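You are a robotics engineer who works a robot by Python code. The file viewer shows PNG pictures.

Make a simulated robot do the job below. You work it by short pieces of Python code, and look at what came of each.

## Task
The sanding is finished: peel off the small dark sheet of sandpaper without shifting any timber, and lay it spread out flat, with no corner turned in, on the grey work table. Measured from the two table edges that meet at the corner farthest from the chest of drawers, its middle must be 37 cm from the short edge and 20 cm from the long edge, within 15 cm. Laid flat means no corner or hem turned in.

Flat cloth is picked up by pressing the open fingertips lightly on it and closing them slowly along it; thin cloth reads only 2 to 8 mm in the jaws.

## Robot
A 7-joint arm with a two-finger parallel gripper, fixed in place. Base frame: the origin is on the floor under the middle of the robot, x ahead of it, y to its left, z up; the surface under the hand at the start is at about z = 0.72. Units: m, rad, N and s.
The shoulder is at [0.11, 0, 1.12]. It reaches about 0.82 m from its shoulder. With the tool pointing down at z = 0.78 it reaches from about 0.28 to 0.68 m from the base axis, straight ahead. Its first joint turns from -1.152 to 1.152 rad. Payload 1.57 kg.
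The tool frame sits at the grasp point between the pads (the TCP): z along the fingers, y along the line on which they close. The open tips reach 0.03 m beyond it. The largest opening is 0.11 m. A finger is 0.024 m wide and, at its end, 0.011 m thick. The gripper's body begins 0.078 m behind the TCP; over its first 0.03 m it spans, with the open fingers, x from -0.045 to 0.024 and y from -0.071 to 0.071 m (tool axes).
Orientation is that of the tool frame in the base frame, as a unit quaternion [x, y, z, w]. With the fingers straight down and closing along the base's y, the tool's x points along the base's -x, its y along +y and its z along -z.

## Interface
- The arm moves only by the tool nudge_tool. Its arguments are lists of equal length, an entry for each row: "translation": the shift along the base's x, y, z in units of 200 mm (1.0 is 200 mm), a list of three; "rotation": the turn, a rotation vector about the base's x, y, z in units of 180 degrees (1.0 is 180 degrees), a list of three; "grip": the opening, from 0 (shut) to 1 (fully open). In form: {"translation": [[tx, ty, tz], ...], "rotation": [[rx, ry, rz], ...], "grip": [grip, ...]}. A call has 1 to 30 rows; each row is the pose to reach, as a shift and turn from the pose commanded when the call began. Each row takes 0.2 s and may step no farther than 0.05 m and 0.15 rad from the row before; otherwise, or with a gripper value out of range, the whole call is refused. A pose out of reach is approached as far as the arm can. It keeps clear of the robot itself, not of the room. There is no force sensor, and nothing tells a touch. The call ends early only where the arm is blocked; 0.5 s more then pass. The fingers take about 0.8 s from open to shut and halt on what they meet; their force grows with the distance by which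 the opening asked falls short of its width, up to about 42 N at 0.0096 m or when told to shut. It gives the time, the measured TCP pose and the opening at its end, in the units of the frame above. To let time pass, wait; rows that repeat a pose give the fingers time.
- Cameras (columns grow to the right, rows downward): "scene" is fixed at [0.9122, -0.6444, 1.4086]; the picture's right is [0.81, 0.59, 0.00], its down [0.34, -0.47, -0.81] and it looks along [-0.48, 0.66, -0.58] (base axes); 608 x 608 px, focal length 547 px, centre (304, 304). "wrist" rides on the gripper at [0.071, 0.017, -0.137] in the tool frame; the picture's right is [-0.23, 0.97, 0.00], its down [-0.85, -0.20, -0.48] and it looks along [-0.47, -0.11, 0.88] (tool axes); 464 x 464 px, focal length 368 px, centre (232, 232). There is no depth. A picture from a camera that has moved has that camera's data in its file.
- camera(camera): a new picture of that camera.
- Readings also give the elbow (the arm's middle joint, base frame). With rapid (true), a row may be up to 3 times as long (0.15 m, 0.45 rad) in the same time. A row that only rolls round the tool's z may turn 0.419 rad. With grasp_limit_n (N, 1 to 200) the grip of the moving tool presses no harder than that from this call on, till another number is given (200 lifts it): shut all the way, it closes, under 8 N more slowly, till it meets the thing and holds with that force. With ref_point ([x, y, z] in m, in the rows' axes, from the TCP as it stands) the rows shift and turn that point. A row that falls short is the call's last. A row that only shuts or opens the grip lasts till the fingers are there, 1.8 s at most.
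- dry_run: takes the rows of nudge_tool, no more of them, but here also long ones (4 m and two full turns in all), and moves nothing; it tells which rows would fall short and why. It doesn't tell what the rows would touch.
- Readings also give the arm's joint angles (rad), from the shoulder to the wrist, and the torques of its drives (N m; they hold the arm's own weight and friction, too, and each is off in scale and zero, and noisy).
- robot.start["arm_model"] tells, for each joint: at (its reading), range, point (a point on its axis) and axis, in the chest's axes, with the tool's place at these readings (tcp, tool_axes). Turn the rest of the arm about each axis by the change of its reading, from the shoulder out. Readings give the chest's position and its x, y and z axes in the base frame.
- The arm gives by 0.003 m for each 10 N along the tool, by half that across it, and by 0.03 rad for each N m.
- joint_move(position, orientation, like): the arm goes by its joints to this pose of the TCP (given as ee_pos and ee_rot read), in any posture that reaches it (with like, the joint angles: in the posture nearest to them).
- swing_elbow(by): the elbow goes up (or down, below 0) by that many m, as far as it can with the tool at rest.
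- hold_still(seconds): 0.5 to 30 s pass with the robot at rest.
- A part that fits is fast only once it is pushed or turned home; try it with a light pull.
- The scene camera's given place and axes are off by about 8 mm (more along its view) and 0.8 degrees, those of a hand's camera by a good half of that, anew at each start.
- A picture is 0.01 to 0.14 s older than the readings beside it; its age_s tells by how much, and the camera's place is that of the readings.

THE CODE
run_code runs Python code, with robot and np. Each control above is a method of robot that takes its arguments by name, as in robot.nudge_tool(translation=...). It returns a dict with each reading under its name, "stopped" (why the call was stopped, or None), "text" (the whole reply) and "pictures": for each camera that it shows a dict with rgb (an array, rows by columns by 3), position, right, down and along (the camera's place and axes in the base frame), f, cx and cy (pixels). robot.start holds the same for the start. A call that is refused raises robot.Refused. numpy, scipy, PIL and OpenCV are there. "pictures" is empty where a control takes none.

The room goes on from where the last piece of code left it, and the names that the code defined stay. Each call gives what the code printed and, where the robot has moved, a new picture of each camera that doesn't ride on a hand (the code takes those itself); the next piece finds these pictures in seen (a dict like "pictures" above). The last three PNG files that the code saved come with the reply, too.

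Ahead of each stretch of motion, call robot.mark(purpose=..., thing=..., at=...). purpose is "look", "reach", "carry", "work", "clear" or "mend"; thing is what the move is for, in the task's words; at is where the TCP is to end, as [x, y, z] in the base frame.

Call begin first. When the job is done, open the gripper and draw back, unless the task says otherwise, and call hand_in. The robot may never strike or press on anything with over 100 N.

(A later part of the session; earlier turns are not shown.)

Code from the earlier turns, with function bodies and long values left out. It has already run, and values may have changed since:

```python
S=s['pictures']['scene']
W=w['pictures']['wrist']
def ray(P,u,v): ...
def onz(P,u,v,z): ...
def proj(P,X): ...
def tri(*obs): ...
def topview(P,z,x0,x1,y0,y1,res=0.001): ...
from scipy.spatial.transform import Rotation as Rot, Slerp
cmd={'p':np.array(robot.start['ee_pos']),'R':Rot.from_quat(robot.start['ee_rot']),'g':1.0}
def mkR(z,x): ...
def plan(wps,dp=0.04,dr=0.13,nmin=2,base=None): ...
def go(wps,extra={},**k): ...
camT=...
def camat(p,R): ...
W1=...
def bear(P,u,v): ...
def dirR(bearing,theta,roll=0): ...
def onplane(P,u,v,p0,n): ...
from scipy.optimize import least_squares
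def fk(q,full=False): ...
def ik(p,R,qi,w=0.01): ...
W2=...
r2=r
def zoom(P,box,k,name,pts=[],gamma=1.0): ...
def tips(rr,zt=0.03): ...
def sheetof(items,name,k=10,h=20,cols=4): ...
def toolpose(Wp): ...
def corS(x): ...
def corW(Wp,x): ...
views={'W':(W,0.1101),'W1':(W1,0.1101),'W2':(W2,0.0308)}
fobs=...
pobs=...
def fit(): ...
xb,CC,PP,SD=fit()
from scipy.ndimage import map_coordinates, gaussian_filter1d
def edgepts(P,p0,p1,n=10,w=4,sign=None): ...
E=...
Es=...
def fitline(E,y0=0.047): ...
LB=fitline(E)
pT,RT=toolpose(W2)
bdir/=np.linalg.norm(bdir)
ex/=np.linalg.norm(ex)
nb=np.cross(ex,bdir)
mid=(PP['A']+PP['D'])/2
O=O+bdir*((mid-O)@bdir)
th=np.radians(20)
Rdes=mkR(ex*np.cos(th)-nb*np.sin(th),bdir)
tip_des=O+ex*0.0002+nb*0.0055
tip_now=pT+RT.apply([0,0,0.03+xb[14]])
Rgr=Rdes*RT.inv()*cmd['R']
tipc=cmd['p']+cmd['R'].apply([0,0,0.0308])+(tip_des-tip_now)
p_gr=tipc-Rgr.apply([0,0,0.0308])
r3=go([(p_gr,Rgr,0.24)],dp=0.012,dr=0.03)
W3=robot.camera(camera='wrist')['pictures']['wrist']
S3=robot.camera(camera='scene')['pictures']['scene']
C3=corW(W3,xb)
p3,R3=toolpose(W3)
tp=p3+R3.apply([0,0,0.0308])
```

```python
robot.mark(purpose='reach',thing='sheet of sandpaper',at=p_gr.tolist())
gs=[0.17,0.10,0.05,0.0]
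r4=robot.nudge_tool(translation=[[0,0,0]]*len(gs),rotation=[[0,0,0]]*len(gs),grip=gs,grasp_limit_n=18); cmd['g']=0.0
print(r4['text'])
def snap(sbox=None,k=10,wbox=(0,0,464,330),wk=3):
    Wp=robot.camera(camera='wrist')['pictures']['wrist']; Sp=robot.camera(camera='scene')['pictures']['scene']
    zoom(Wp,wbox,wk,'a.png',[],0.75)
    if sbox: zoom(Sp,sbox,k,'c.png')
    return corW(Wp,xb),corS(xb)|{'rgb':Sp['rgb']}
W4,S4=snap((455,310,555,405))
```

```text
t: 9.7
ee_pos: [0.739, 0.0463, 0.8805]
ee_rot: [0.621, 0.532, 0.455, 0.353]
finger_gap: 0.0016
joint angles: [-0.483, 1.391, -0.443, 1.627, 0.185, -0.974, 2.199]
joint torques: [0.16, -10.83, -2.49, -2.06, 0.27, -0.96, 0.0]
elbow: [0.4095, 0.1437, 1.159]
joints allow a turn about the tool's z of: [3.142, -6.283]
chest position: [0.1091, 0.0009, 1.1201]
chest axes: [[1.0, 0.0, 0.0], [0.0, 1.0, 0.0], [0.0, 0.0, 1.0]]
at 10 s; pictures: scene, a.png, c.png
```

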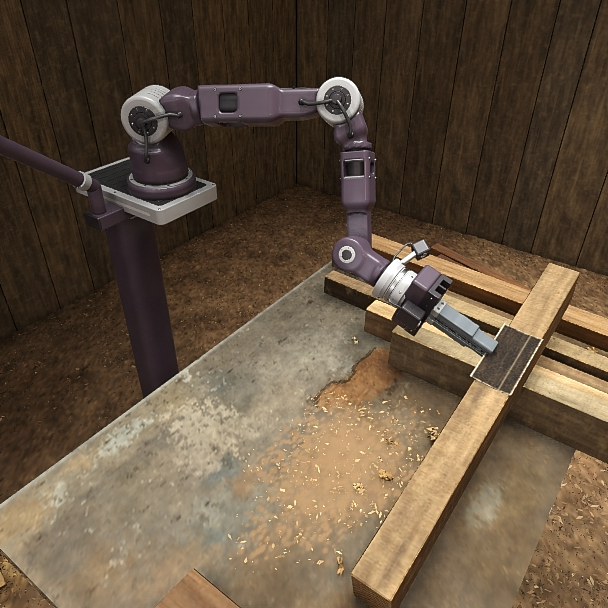

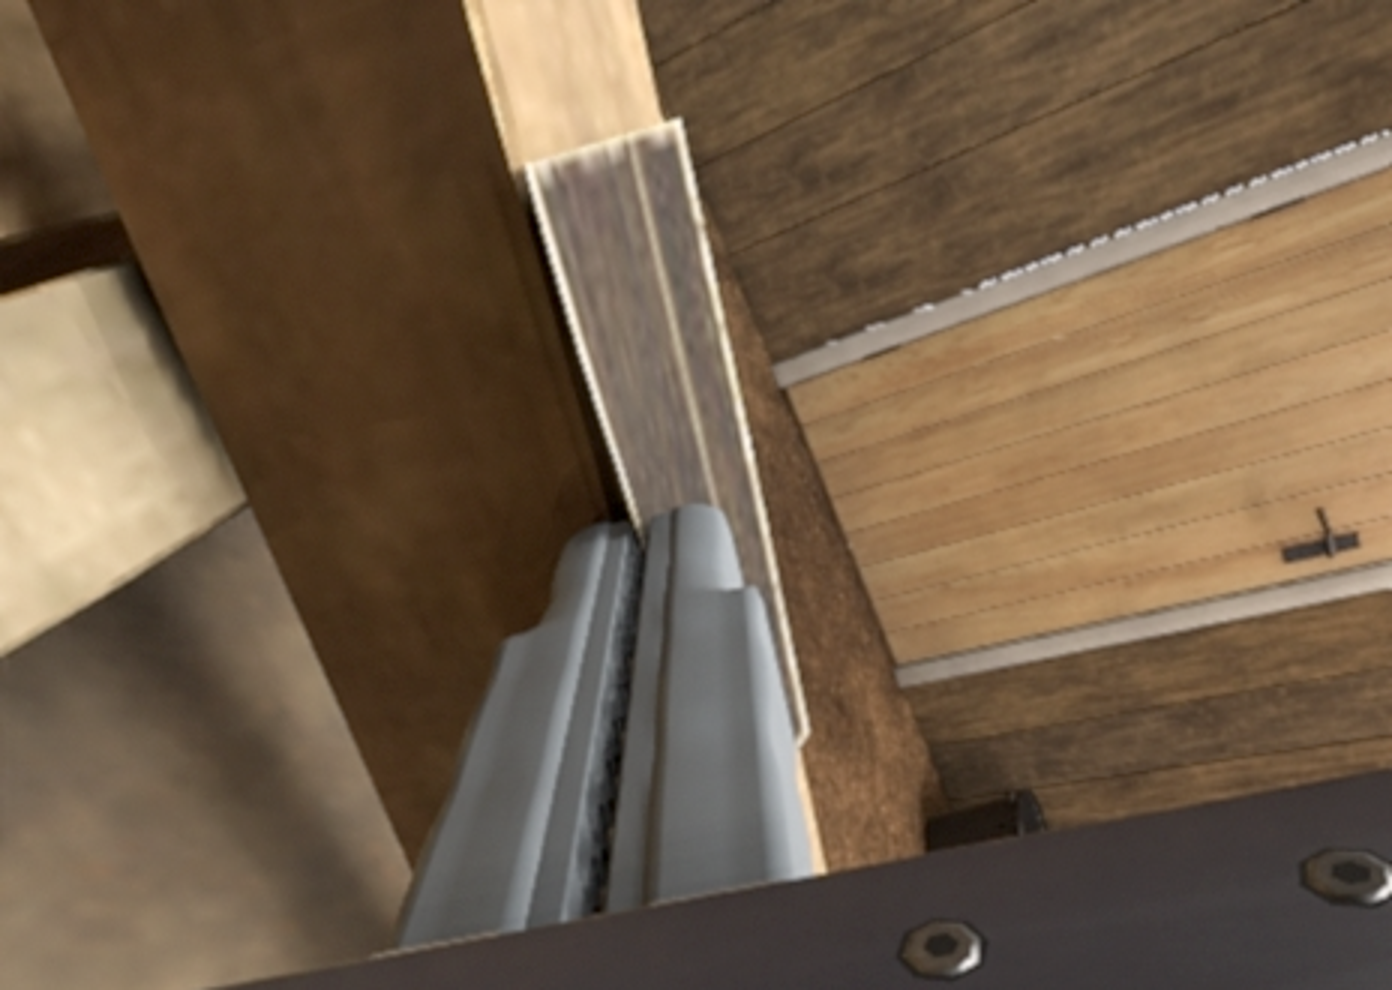

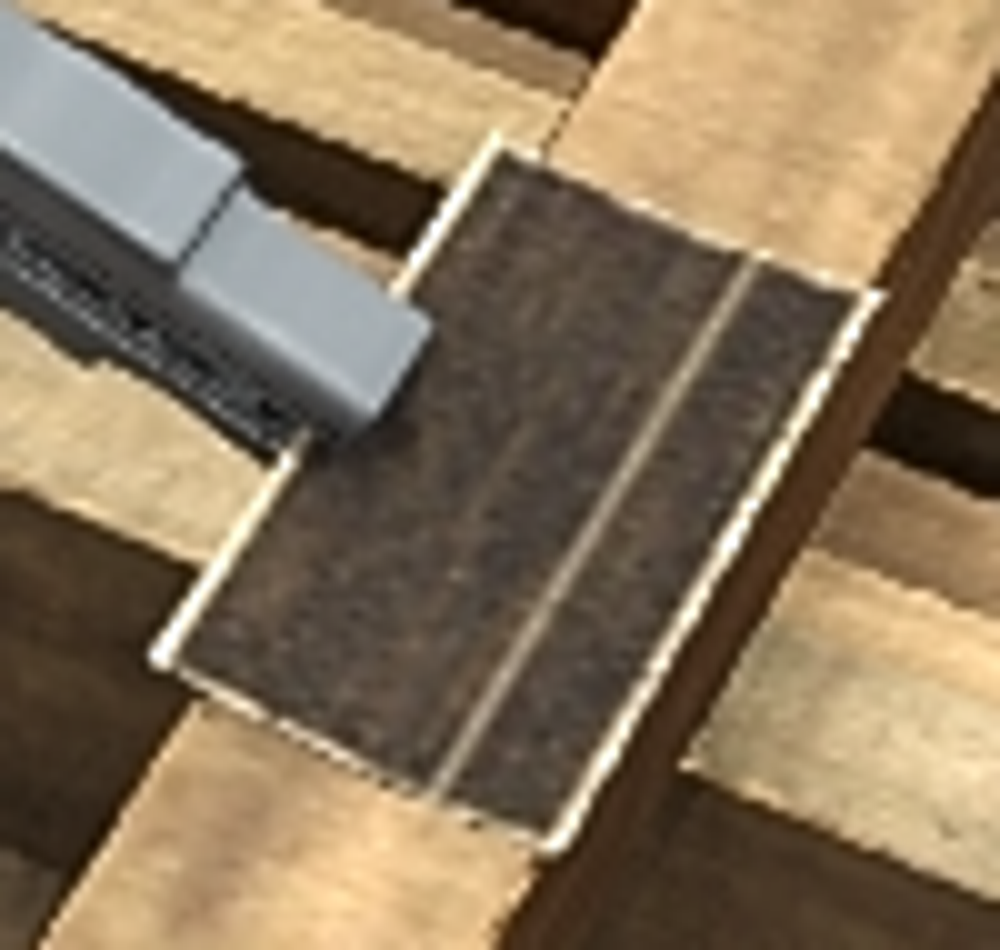

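```python
p1=p_gr+nb*0.03+np.array([-0.002,0,0])
R2=dirR(-22,25,0); R2=Rot.from_rotvec(R2.apply([0,0,1])*0.0)*R2
p2=np.array([0.675,0.02,0.95])
w=[(p1,Rgr,0.0),(p2,R2,0.0)]
d=robot.dry_run(**plan(w,dp=0.018,dr=0.09))['text']; print(d)
if 'every row' in d:
    robot.mark(purpose='carry',thing='sheet of sandpaper',at=p2.tolist())
    r5=go(w,dp=0.018,dr=0.09)
    W5,S5=snap((400,250,560,410),7)
```

```text
every row is in reach
10 rows; stopped: None
t: 12.1
ee_pos: [0.6743, 0.0214, 0.9494]
ee_rot: [0.701, 0.472, 0.299, 0.444]
finger_gap: 0.0015
joint angles: [-0.833, 1.229, -0.728, 1.794, 0.693, -0.483, 1.997]
joint torques: [-0.25, -9.82, -3.88, -1.51, 0.0, -0.93, -0.04]
elbow: [0.3428, 0.2276, 1.2134]
joints allow a turn about the tool's z of: [3.491, -6.283]
chest position: [0.1091, 0.0009, 1.1201]
chest axes: [[1.0, 0.0, 0.0], [0.0, 1.0, 0.0], [0.0, 0.0, 1.0]]
pos err [-0.0007  0.0014 -0.0006] rot err [ 0.002   0.0048 -0.0016]
at 12 s; pictures: scene, a.png, c.png
```

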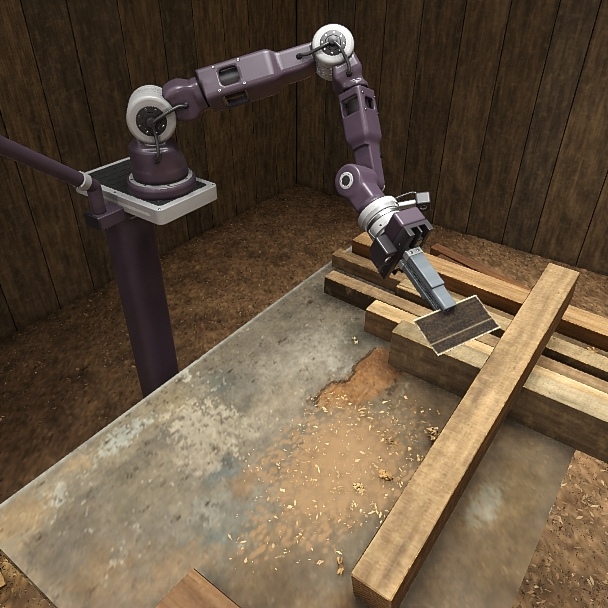

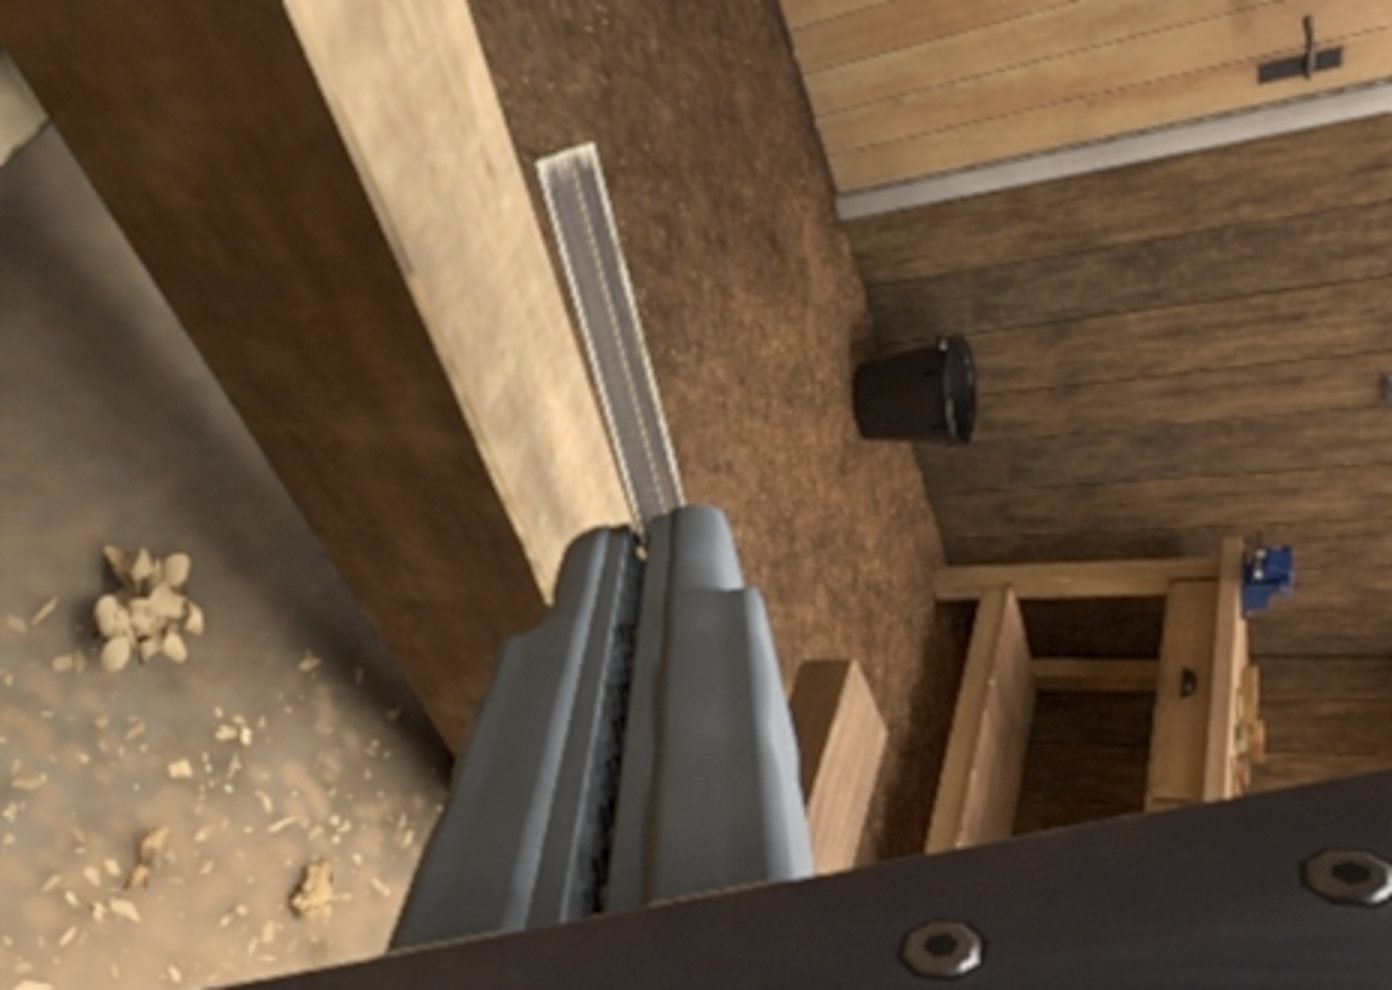

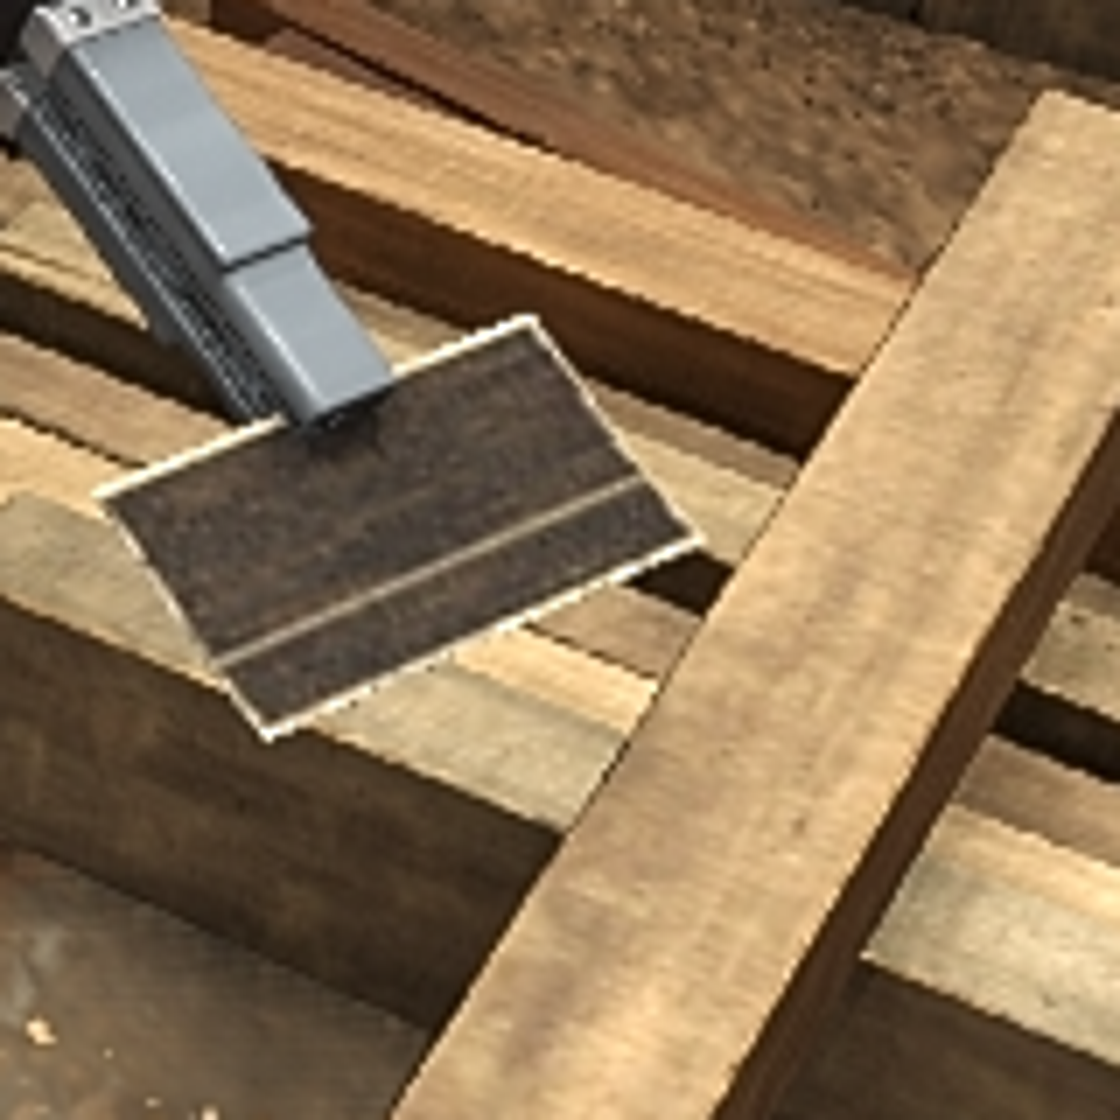

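```python
print('door',onz(W5,838/3,195/3,0),'bench leg',onz(W5,938/3,585/3,0),'bucket',onz(W5,865/3,400/3,0),'door l',onz(W4,780/3,385/3,0))
p5,R5=toolpose(robot.camera(camera='wrist')['pictures']['wrist'])
D5=tri((S5,400+533/7,250+315/7),(W5,537/3,162/3)); C5=tri((S5,400+703/7,250+541/7),(W5,596/3,142/3))
print(D5,C5,[R5.inv().apply(X[0]-p5) for X in (D5,C5)])
xw=onz(W5,838/3,195/3,0)[0]
targets=[(xw-0.3,y,0.45) for y in np.arange(0.3,1.8,0.3)]+[(x,1.7,0.45) for x in np.arange(xw-0.6,1.1,-0.3)]
def vis(C,X):
    if (np.array(X)-C['position'])@C['along']<=0: return False
    u,v=proj(C,X)
    return 5<u<459 and 5<v<335-0.18*u and not (170-0.25*(v-170)<u<275 and v>165)
pK=np.array([0.60,-0.03,0.95]); Rpl=dirR(0,45); best=[]
for b in range(0,65,5):
  for t in range(15,65,5):
    for ro in range(-120,121,15):
        R=dirR(b,t,ro); C=camat(pK,R)
        best.append((sum(vis(C,X) for X in targets),-round((R*cmd['R'].inv()).magnitude()+(R*Rpl.inv()).magnitude(),2),b,t,ro))
print(len(targets))
for n in range(len(targets),3,-1):
    print(sorted([x for x in best if x[0]==n],reverse=True)[:4])
```

```text
door [ 3.1397 -1.2051  0.    ] bench leg [ 3.0061 -2.5003  0.    ] bucket [ 2.9116 -1.661   0.    ] door l [ 3.132 -0.399  0.   ]
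(array([0.7183, 0.0709, 0.9381]), [0.0011, 0.0011]) (array([0.7703, 0.0492, 0.9137]), [0.0002, 0.0002]) [array([0.0631, 0.0002, 0.0256]), array([0.0624, 0.0021, 0.087 ])]
10
[(10, -2.52, 35, 15, 75), (10, -4.03, 50, 20, -75), (10, -4.22, 40, 20, -90), (10, -4.26, 40, 25, -90)]
[(np.int64(9), -2.28, 45, 15, 60), (np.int64(9), -2.35, 50, 15, 60), (np.int64(9), -2.54, 40, 15, 75), (np.int64(9), -2.57, 45, 15, 75)]
[(np.int64(8), -2.08, 50, 15, 30), (np.int64(8), -2.16, 50, 15, 45), (np.int64(8), -2.22, 55, 15, 30), (np.int64(8), -2.27, 60, 20, 30)]
[(np.int64(7), -1.95, 45, 15, 30), (np.int64(7), -1.97, 45, 15, 15), (np.int64(7), -1.99, 50, 20, 30), (np.int64(7), -2.03, 45, 25, 0)]
[(np.int64(6), -1.83, 45, 25, 15), (np.int64(6), -1.83, 40, 15, 30), (np.int64(6), -1.83, 40, 15, 15), (np.int64(6), -1.86, 45, 20, 30)]
[(np.int64(5), -1.6, 35, 20, 15), (np.int64(5), -1.62, 40, 30, 15), (np.int64(5), -1.66, 35, 30, 0), (np.int64(5), -1.68, 40, 25, 15)]
[(np.int64(4), -1.46, 35, 30, 15), (np.int64(4), -1.46, 30, 20, 15), (np.int64(4), -1.47, 30, 35, 0), (np.int64(4), -1.5, 30, 30, 0)]
at 12 s; pictures: none, as the robot has not moved
```

```python
def track(wps,qs,**k):
    rows=plan(wps,**k); q=np.array(qs)
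    for t,rv in zip(rows['translation'],rows['rotation']):
        p=cmd['p']+0.2*np.array(t); R=Rot.from_rotvec(np.pi*np.array(rv))*cmd['R']
        q,e=ik(p,R,q); low=min((p+R.apply(x))[2] for x in ([.063,0,.087],[-.063,0,.087],[.09,.02,-.137],[0,-.071,-.078]))
        print(q.round(2),round(e,3),'low',round(low,3))
    print(robot.dry_run(**rows)['text'])
pK=np.array([0.585,-0.03,0.945]); RK=dirR(37,22,72)
print(sum(vis(camat(pK,RK),X) for X in targets))
Rpl=dirR(0,45); ppl=np.array([0.455,-0.186,0.78])-Rpl.apply([0,0,0.03])
track([(pK,RK,0.0),(ppl,Rpl,0.0)],r5['joint angles'])
```

```text
0
[-0.79  1.19 -0.68  1.82  0.63 -0.53  2.03] 0.0 low 0.91
[-0.69  1.11 -0.55  1.89  0.49 -0.63  2.11] 0.0 low 0.901
[-0.56  1.03 -0.42  1.97  0.3  -0.74  2.22] 0.0 low 0.89
[-0.43  0.97 -0.32  2.04  0.14 -0.83  2.31] 0.0 low 0.882
[-0.31  0.95 -0.24  2.09 -0.02 -0.91  2.4 ] 0.0 low 0.875
[-0.21  0.93 -0.19  2.13 -0.17 -0.98  2.47] 0.0 low 0.87
[-0.11  0.93 -0.14  2.16 -0.3  -1.04  2.54] 0.0 low 0.866
[-0.02  0.94 -0.11  2.18 -0.43 -1.09  2.6 ] 0.0 low 0.864
[ 0.05  0.95 -0.09  2.19 -0.54 -1.14  2.64] 0.0 low 0.862
[ 0.12  0.96 -0.08  2.2  -0.65 -1.18  2.68] 0.0 low 0.861
[ 0.17  0.97 -0.07  2.21 -0.74 -1.21  2.72] 0.0 low 0.86
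[ 0.22  0.98 -0.07  2.21 -0.82 -1.24  2.74] 0.0 low 0.86
[ 0.26  0.99 -0.07  2.21 -0.89 -1.26  2.77] 0.0 low 0.859
[ 0.3   1.   -0.08  2.22 -0.95 -1.28  2.78] 0.0 low 0.859
[ 0.32  1.   -0.09  2.22 -1.   -1.3   2.79] 0.0 low 0.858
[ 0.35  1.   -0.1   2.24 -1.03 -1.31  2.79] 0.0 low 0.857
[ 0.36  1.   -0.11  2.25 -1.06 -1.31  2.78] 0.0 low 0.856
[ 0.38  1.   -0.13  2.27 -1.09 -1.32  2.76] 0.0 low 0.852
[ 0.39  1.   -0.15  2.28 -1.11 -1.32  2.73] 0.0 low 0.846
[ 0.4   1.   -0.17  2.3  -1.12 -1.32  2.68] 0.0 low 0.838
[ 0.41  1.01 -0.2   2.31 -1.13 -1.31  2.63] 0.0 low 0.829
[ 0.42  1.02 -0.23  2.33 -1.12 -1.31  2.55] 0.0 low 0.819
[ 0.42  1.04 -0.26  2.35 -1.11 -1.31  2.47] 0.0 low 0.808
[ 0.41  1.06 -0.29  2.37 -1.08 -1.31  2.37] 0.0 low 0.797
[ 0.41  1.09 -0.32  2.39 -1.03 -1.32  2.26] 0.0 low 0.785
[ 0.4   1.12 -0.35  2.41 -0.97 -1.34  2.14] 0.0 low 0.774
[ 0.38  1.17 -0.38  2.43 -0.9  -1.37  2.01] 0.0 low 0.764
[ 0.37  1.23 -0.4   2.45 -0.8  -1.42  1.87] 0.0 low 0.754
[ 0.35  1.3  -0.41  2.46 -0.69 -1.49  1.73] 0.0 low 0.746
[ 0.34  1.37 -0.42  2.46 -0.6  -1.55  1.62] 0.0 low 0.741
[ 0.34  1.39 -0.41  2.46 -0.57 -1.57  1.59] 0.0 low 0.74
Traceback (most recent call last):
  File "code19", line 12, in <module>
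    track([(pK,RK,0.0),(ppl,Rpl,0.0)],r5['joint angles'])
    ~~~~~^^^^^^^^^^^^^^^^^^^^^^^^^^^^^^^^^^^^^^^^^^^^^^^^
  File "code19", line 8, in track
    print(robot.dry_run(**rows)['text'])
          ~~~~~~~~~~~~~^^^^^^^^
Refused: translation must be a list of 1 to 30 entries
at 12 s; pictures: none, as the robot has not moved
```

```python
def cover(R):
    C=camat(pK,R); out=[]
    for b in range(0,90,7):
        els=[e for e in range(-24,6,2) if vis(C,C['position']+3*np.array([np.cos(np.radians(b))*np.cos(np.radians(e)),np.sin(np.radians(b))*np.cos(np.radians(e)),np.sin(np.radians(e))]))]
        out.append(f'{b}:{min(els)}..{max(els)}' if els else f'{b}:-')
    return ' '.join(out)
for a in [(40,10,65),(42,10,55),(45,12,45),(38,8,72),(40,35,-80),(50,30,-50)]:
    R=dirR(*a); print(a,round((R*cmd['R'].inv()).magnitude(),2),round((R*Rpl.inv()).magnitude(),2),cover(R))
RK=dirR(40,10,62); pK=np.array([0.61,0.0,0.955])
track([(pK,RK,0.0)],r5['joint angles'])
```

```text
(40, 10, 65) 1.29 1.14 0:-24..-24 7:-24..-14 14:-24..-2 21:-24..-4 28:-24..-6 35:-24..-6 42:-24..-8 49:-24..-10 56:-24..-10 63:-24..-12 70:-24..-22 77:- 84:-
(42, 10, 55) 1.22 1.05 0:-22..-18 7:-24..-10 14:-24..-2 21:-24..0 28:-24..-2 35:-24..-4 42:-24..-8 49:-24..-10 56:-24..-14 63:-24..-16 70:- 77:- 84:-
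(45, 12, 45) 1.17 0.95 0:- 7:-24..-10 14:-24..-4 21:-24..2 28:-22..2 35:-24..-4 42:-24..-8 49:-24..-12 56:-24..-16 63:-24..-20 70:-24..-22 77:- 84:-
(38, 8, 72) 1.36 1.25 0:- 7:-24..-12 14:-24..-4 21:-24..-4 28:-24..-6 35:-24..-6 42:-24..-6 49:-24..-6 56:-24..-8 63:-24..-8 70:-24..-22 77:- 84:-
(40, 35, -80) 2.12 1.91 0:-24..-4 7:-24..-4 14:-24..-8 21:-24..-18 28:-24..-20 35:-24..2 42:-24..2 49:-24..4 56:-24..4 63:-24..-10 70:- 77:- 84:-
(50, 30, -50) 1.81 1.57 0:-24..-18 7:-24..-14 14:-24..-18 21:-24..-22 28:-2..0 35:-24..4 42:-24..4 49:-24..4 56:-24..4 63:-16..-4 70:- 77:- 84:-
[-0.79  1.19 -0.67  1.83  0.62 -0.55  2.03] 0.0 low 0.911
[-0.69  1.11 -0.56  1.93  0.45 -0.7   2.12] 0.0 low 0.904
[-0.56  1.05 -0.44  2.04  0.25 -0.86  2.22] 0.0 low 0.896
[-0.43  1.01 -0.36  2.13  0.05 -1.01  2.31] 0.0 low 0.89
[-0.31  0.99 -0.31  2.19 -0.14 -1.15  2.38] 0.0 low 0.885
[-0.19  1.   -0.28  2.23 -0.33 -1.27  2.45] 0.0 low 0.882
[-0.08  1.02 -0.26  2.24 -0.51 -1.38  2.5 ] 0.0 low 0.88
[ 0.03  1.05 -0.25  2.22 -0.69 -1.47  2.55] 0.0 low 0.88
[ 0.12  1.09 -0.24  2.19 -0.85 -1.56  2.61] 0.0 low 0.882
[ 0.17  1.13 -0.24  2.15 -0.97 -1.62  2.65] 0.0 low 0.884
[ 0.19  1.15 -0.23  2.13 -1.   -1.64  2.66] 0.0 low 0.885
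every row is in reach
at 12 s; pictures: scene
```

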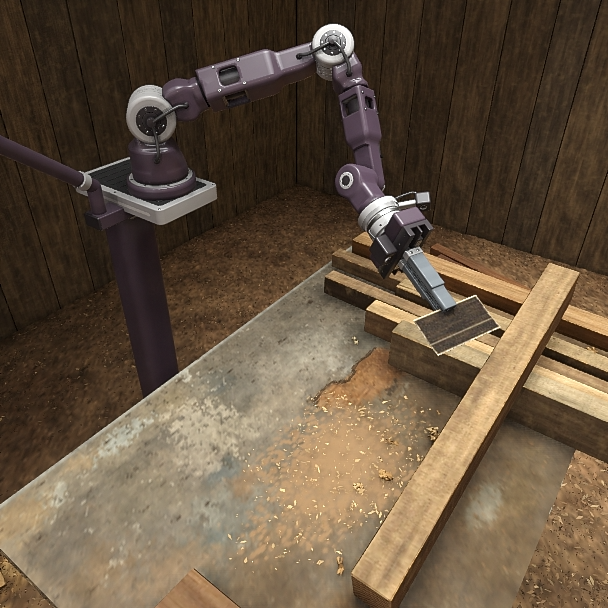

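```python
RK=dirR(41,10,62); pK=np.array([0.60,-0.015,0.955])
w=[(pK,RK,0.0)]
d=robot.dry_run(**plan(w,dr=0.12))['text']; print(d)
if 'every row' in d:
    robot.mark(purpose='look',thing='chest of drawers, on the way to the work table',at=pK.tolist())
    r6=go(w,dr=0.12)
    W6,S6=snap((330,220,500,380),6)
```

```text
every row is in reach
11 rows; stopped: None
t: 14.6
ee_pos: [0.5998, -0.0151, 0.9534]
ee_rot: [0.631, 0.435, 0.638, -0.072]
finger_gap: 0.0015
joint angles: [0.258, 1.141, -0.229, 2.135, -1.082, -1.635, 2.639]
joint torques: [0.04, -10.13, -0.02, -1.04, 0.24, -1.12, -0.03]
elbow: [0.4164, -0.0863, 1.2354]
joints allow a turn about the tool's z of: [0.524, -5.76]
chest position: [0.1091, 0.0009, 1.1201]
chest axes: [[1.0, 0.0, 0.0], [0.0, 1.0, 0.0], [0.0, 0.0, 1.0]]
pos err [-0.0002 -0.0001 -0.0016] rot err [-0.0029 -0.0004  0.0008]
at 15 s; pictures: scene, a.png, c.png
```

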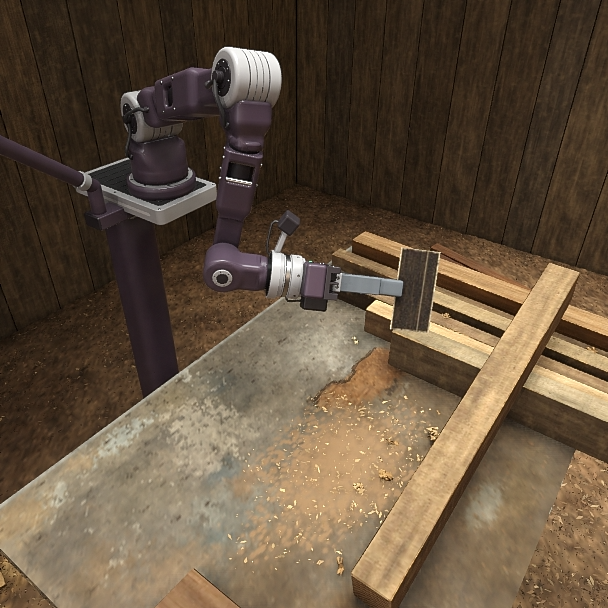

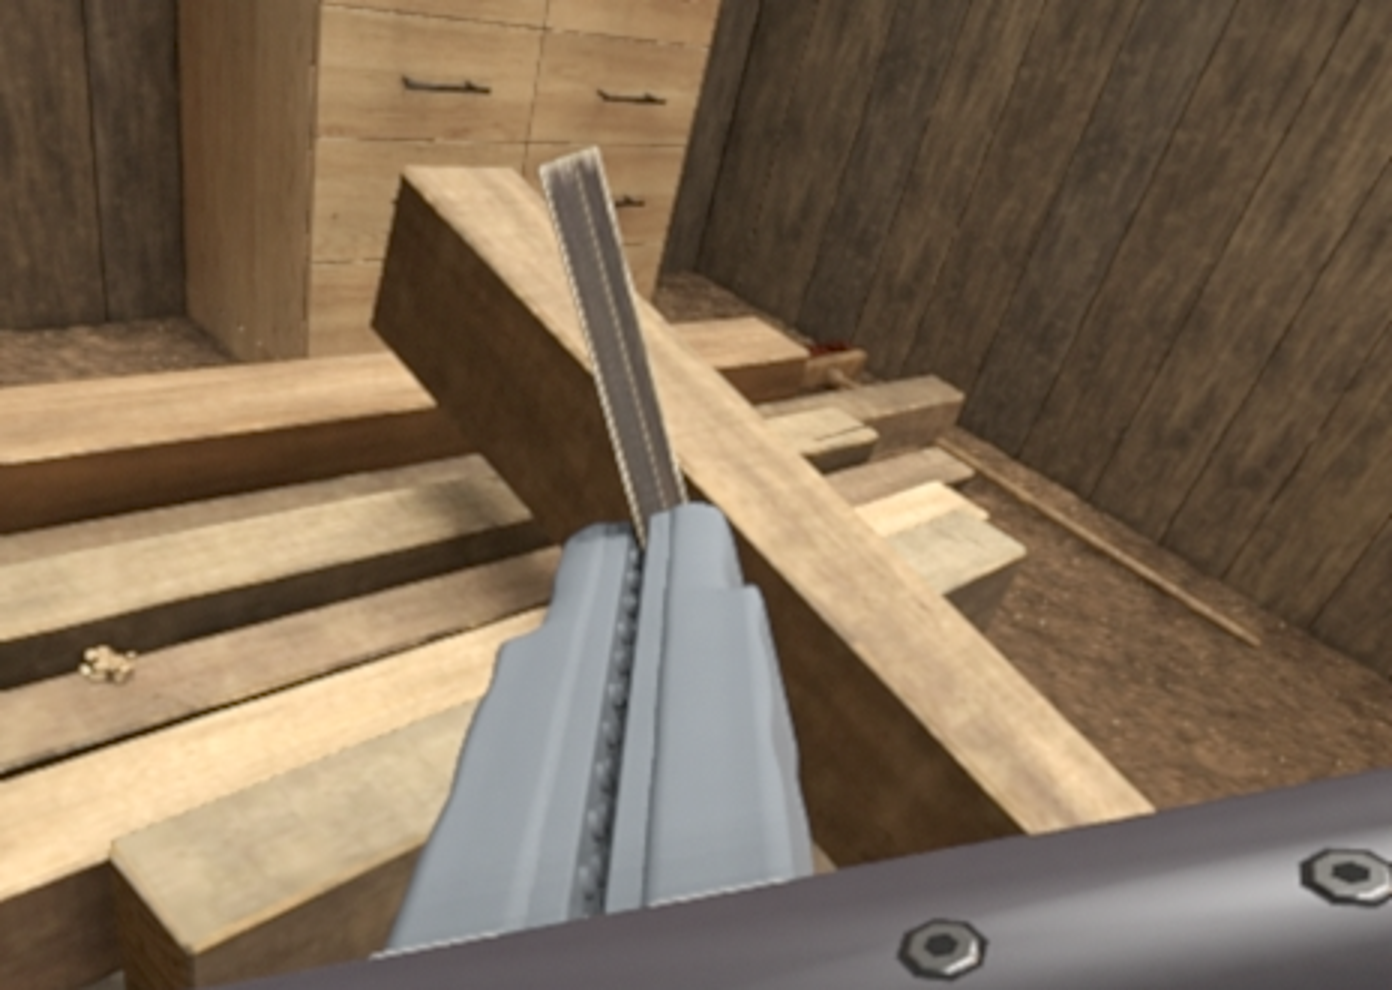

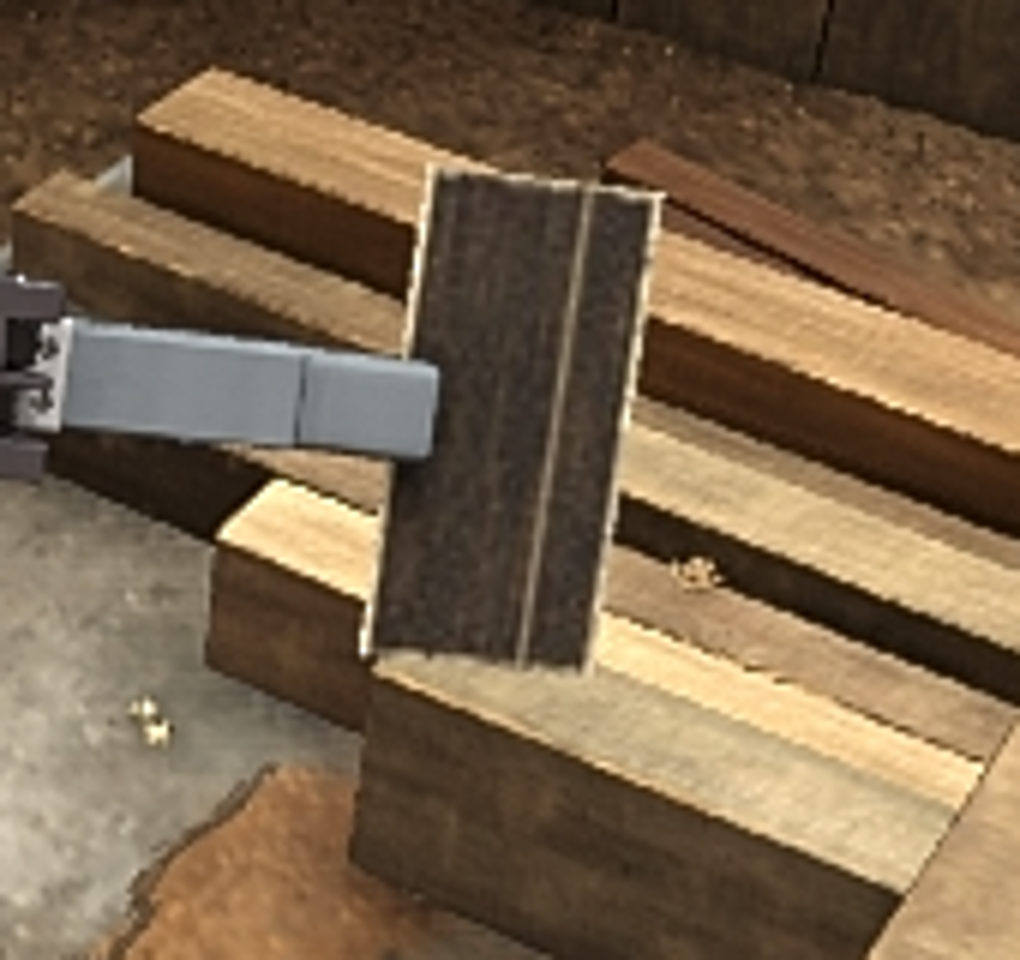

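```python
print('chest foot',onz(W6,190/3,318/3,0),onz(W6,650/3,330/3,0))
Sc=corS(xb)
EL=np.array([onz(Sc,*p,0.72) for p in edgepts(S,(5,500),(130,407),6,4)]+[onz(Sc,*p,0.72) for p in edgepts(S,(190,365),(315,273),6,4)])
ES=np.array([onz(Sc,*p,0.72) for p in edgepts(S,(4,553),(52,603),5,3)])
print(EL[:,:2].T,ES[:,:2].T)
xe=np.median(EL[:,0]); ye=np.median(ES[:,1]); tgt=np.array([xe+0.20,ye+0.37,0.72]); print('target',tgt)
print('platform',[onz(Sc,u,v,1.0) for u,v in [(160,210),(216,184)]])
for b,t in [(0,35),(10,35),(20,35),(0,40)]:
    R=dirR(b,t); h=np.array([np.cos(np.radians(b)),np.sin(np.radians(b)),0])
    tip=tgt-0.027*h+[0,0,0.021]; p=tip-R.apply([0,0,0.0308])
    q,e=ik(p,R,np.array([0.5,1.4,-0.2,2.3,-0.6,-1.6,1.4])); print(b,t,q.round(2),round(e,4),fk(q,True)[2][[3,5]].ravel())
    pb=p-0.04*h+[0,0,0.03]
    q,e=ik(pb,R,q); print('   back',q.round(2),round(e,4),fk(q,True)[2][[3,5]].ravel())
    print(robot.dry_run(**plan([(p,R,0.0),(pb,R,0.2)]))['text'])
zoom(Sc,(150,340,400,560),5,'a.png',[tgt+[a,b,0] for a in(-.031,0,.031) for b in(-.063,0,.063)])
```

```text
chest foot [1.5756 2.0416 0.    ] [2.651  1.7638 0.    ]
[[ 0.2868  0.2868  0.2868  0.2868  0.2865  0.2862  0.286   0.2858  0.2856
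   0.2854  0.2855  0.285 ]
 [-0.5086 -0.4694 -0.4275 -0.3827 -0.3345 -0.2826 -0.1439 -0.0764 -0.0028
   0.0778  0.1662  0.2644]] [[ 0.3608  0.3894  0.417   0.4436  0.4692]
 [-0.5525 -0.5524 -0.5524 -0.5523 -0.5523]]
target [ 0.4861 -0.1824  0.72  ]
platform [array([ 0.2131, -0.1   ,  1.    ]), array([0.2111, 0.0388, 1.    ])]
0 35 [ 0.56  1.56 -0.2   2.33 -0.58 -1.7   1.32] 0.0 [ 0.3909 -0.1833  1.0965  0.2397 -0.1823  0.8946]
   back [ 0.63  1.54 -0.28  2.5  -0.71 -1.83  1.23] 0.0 [ 0.3768 -0.2039  1.1036  0.1997 -0.1823  0.9246]
every row is in reach
10 35 [ 0.6   1.54 -0.33  2.24 -0.82 -1.63  1.33] 0.0 [ 0.3831 -0.1954  1.1036  0.2435 -0.2251  0.8946]
   back [ 0.67  1.5  -0.42  2.38 -0.96 -1.72  1.24] 0.0 [ 0.3659 -0.218   1.1192  0.2041 -0.2321  0.9246]
every row is in reach
20 35 [ 0.62  1.54 -0.43  2.12 -1.03 -1.59  1.36] 0.0 [ 0.3778 -0.2029  1.1071  0.2546 -0.2666  0.8946]
   back [ 0.69  1.48 -0.53  2.22 -1.17 -1.65  1.3 ] 0.0 [ 0.3601 -0.2246  1.127   0.217  -0.2803  0.9246]
every row is in reach
0 40 [ 0.52  1.5  -0.21  2.35 -0.54 -1.58  1.38] 0.0 [ 0.3998 -0.1704  1.1183  0.2539 -0.1823  0.9131]
   back [ 0.59  1.47 -0.28  2.52 -0.65 -1.71  1.28] 0.0 [ 0.3856 -0.1924  1.128   0.214  -0.1823  0.9431]
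every row is in reach
at 15 s; pictures: scene, a.png
```

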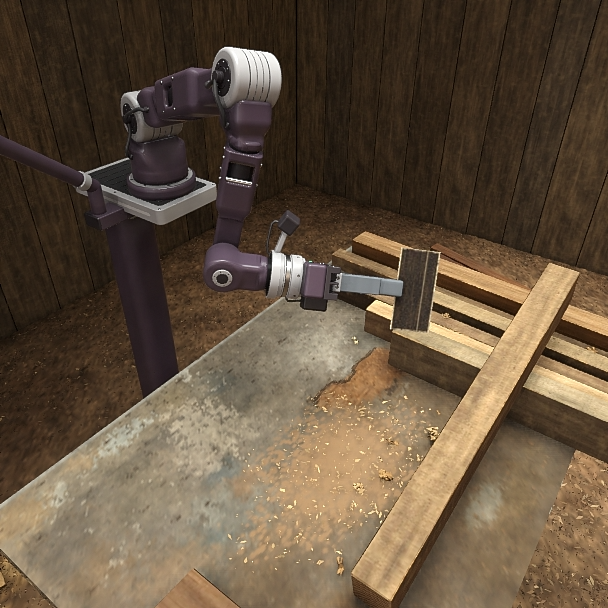

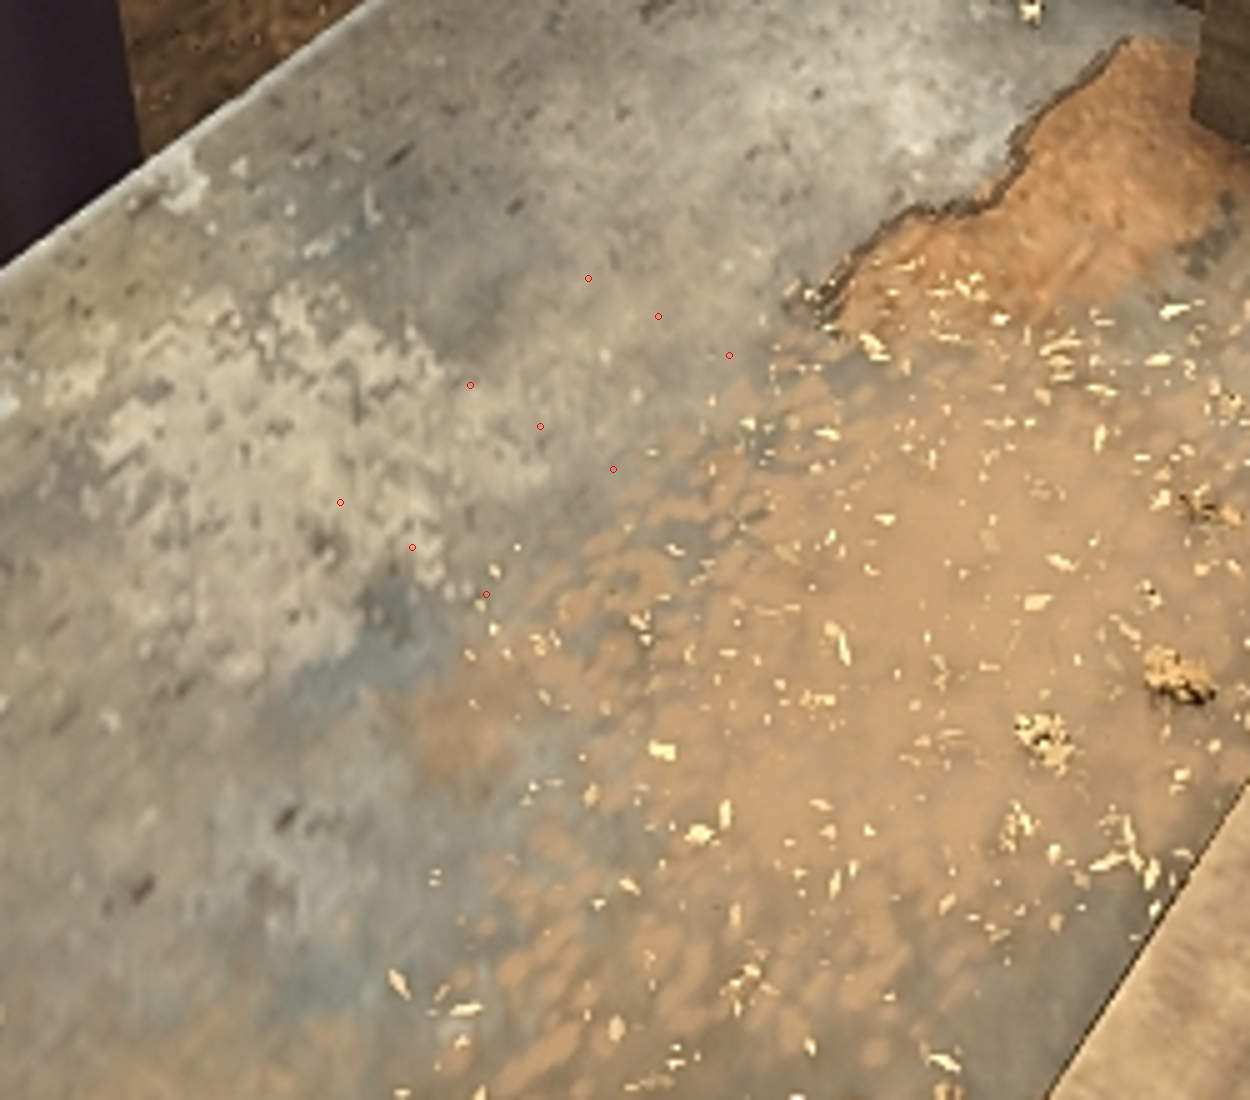

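```python
Rpl=dirR(2,35); h=np.array([np.cos(np.radians(2)),np.sin(np.radians(2)),0])
tipE=tgt-0.026*h+[0,0,0.023]; pE=tipE-Rpl.apply([0,0,0.0308])
pM=pE+0.022*h+[0,0.008,0.034]
rows1=plan([(pM,Rpl,0.0),(pE,Rpl,0.0)],dp=0.025,dr=0.11)
print(len(rows1['grip'])); print(np.round(cmd['p']+0.2*np.array(rows1['translation'])[-7:],4))
d=robot.dry_run(**rows1)['text']; print(d)
if 'every row' in d:
    robot.mark(purpose='carry',thing='sheet of sandpaper',at=pE.tolist())
    r7=go([(pM,Rpl,0.0),(pE,Rpl,0.0)],dp=0.025,dr=0.11)
    W7,S7=snap((180,360,330,490),7)
```

```text
19
[[ 0.4833 -0.1587  0.8298]
 [ 0.4736 -0.1655  0.8171]
 [ 0.4639 -0.1715  0.8041]
 [ 0.4542 -0.1767  0.791 ]
 [ 0.4446 -0.1809  0.7762]
 [ 0.4373 -0.1834  0.7646]
 [ 0.4349 -0.1841  0.7607]]
every row is in reach
19 rows; stopped: None
t: 18.8
ee_pos: [0.4358, -0.183, 0.7605]
ee_rot: [0.618, 0.637, 0.33, 0.321]
finger_gap: 0.0015
joint angles: [0.515, 1.576, -0.262, 2.325, -0.597, -1.73, 1.372]
joint torques: [0.06, -8.31, -0.67, 1.14, 0.15, -0.87, 0.01]
elbow: [0.3967, -0.169, 1.0907]
joints allow a turn about the tool's z of: [2.094, -4.712]
chest position: [0.1091, 0.0009, 1.1201]
chest axes: [[1.0, 0.0, 0.0], [0.0, 1.0, 0.0], [0.0, 0.0, 1.0]]
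pos err [ 0.0009  0.0011 -0.0002] rot err [-0.0012  0.0029 -0.0052]
at 19 s; pictures: scene, a.png, c.png
```

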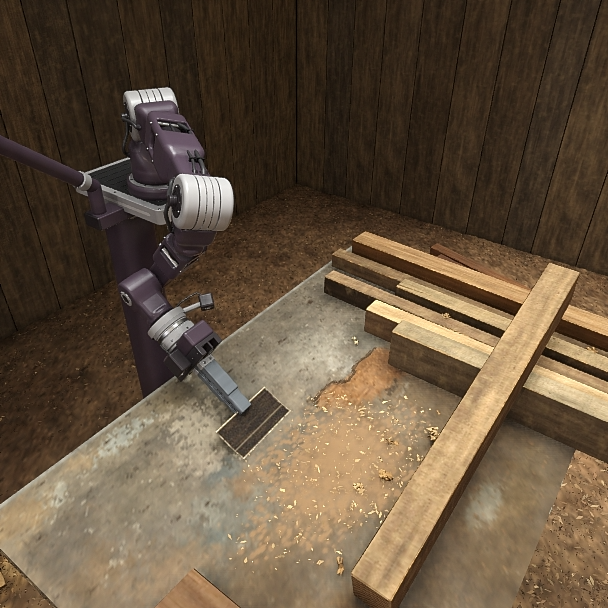

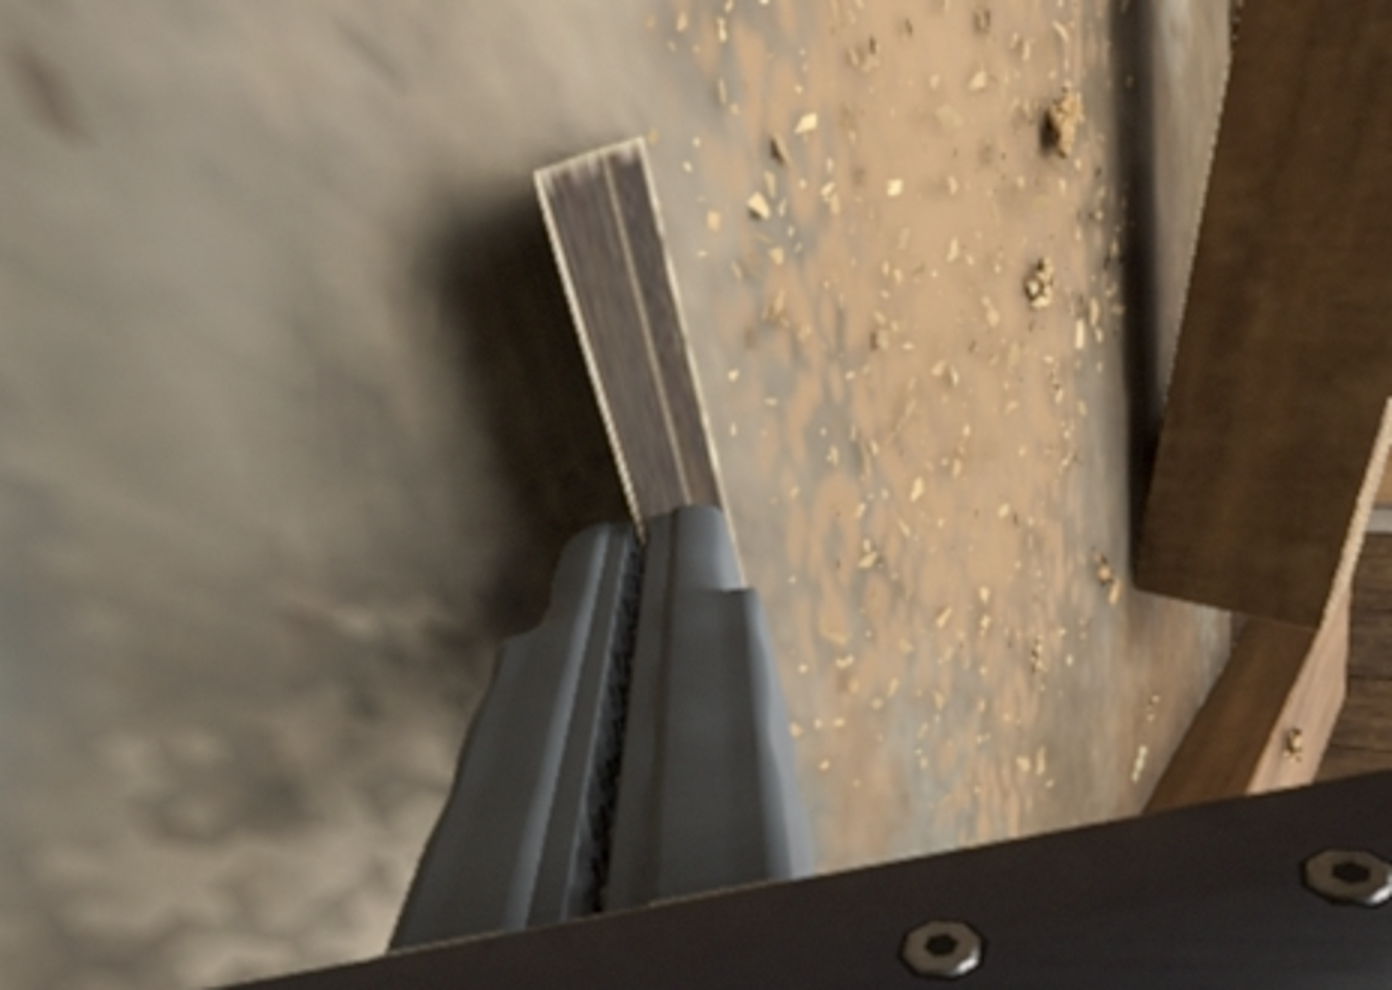

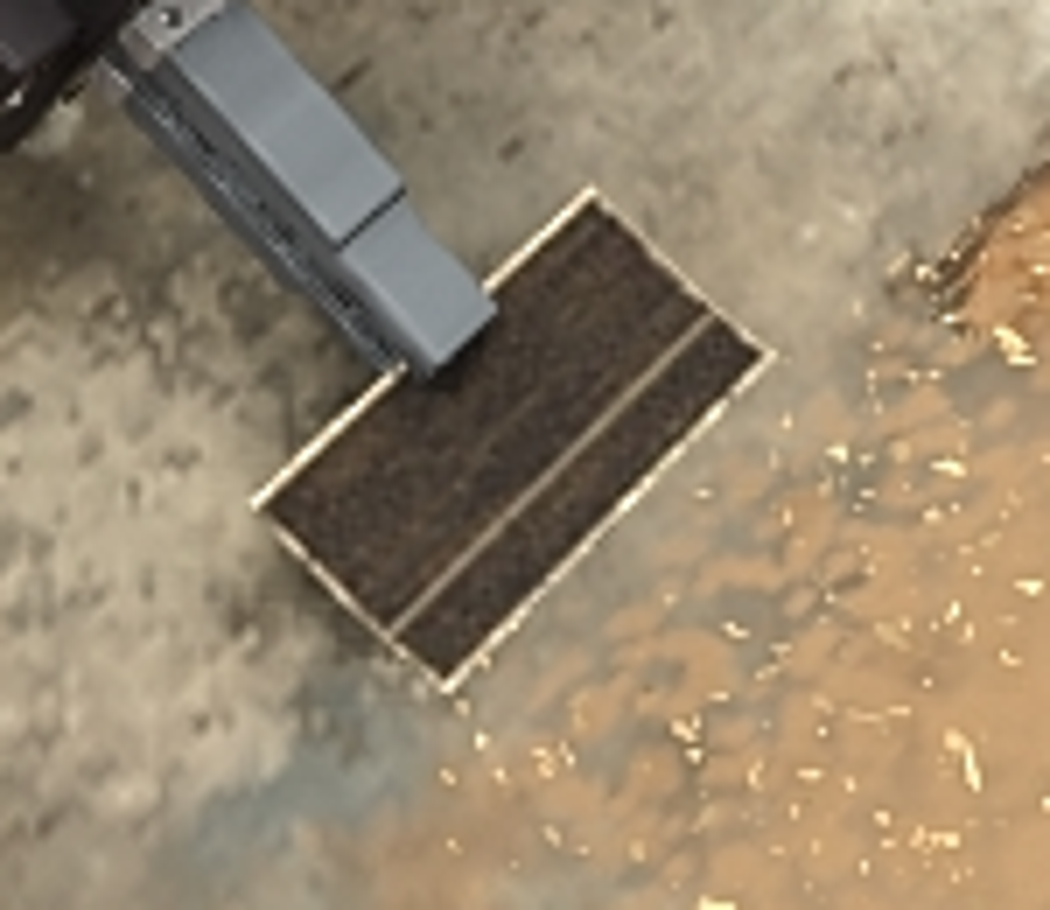

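```python
pB=pE-0.022*h+[0,0,0.006]
robot.mark(purpose='clear',thing='sheet of sandpaper',at=pB.tolist())
T=[np.zeros(3),np.zeros(3),-0.006*h+[0,0,0.001],-0.015*h+[0,0,0.003],pB-pE]
r8=robot.nudge_tool(translation=[(t/0.2).tolist() for t in T],rotation=[[0,0,0]]*5,grip=[0.08,0.16,0.17,0.18,0.2])
cmd.update(p=pB,g=0.2); print(r8['text'])
W8,S8=snap((180,360,330,490),7)
```

```text
t: 20.8
ee_pos: [0.4137, -0.1847, 0.7662]
ee_rot: [0.618, 0.638, 0.33, 0.32]
finger_gap: 0.0222
joint angles: [0.595, 1.569, -0.26, 2.389, -0.67, -1.756, 1.274]
joint torques: [0.08, -8.17, -0.49, 0.9, 0.05, -0.87, 0.06]
elbow: [0.3849, -0.1961, 1.0964]
joints allow a turn about the tool's z of: [2.094, -4.538]
chest position: [0.1091, 0.0009, 1.1201]
chest axes: [[1.0, 0.0, 0.0], [0.0, 1.0, 0.0], [0.0, 0.0, 1.0]]
at 21 s; pictures: scene, a.png, c.png
```

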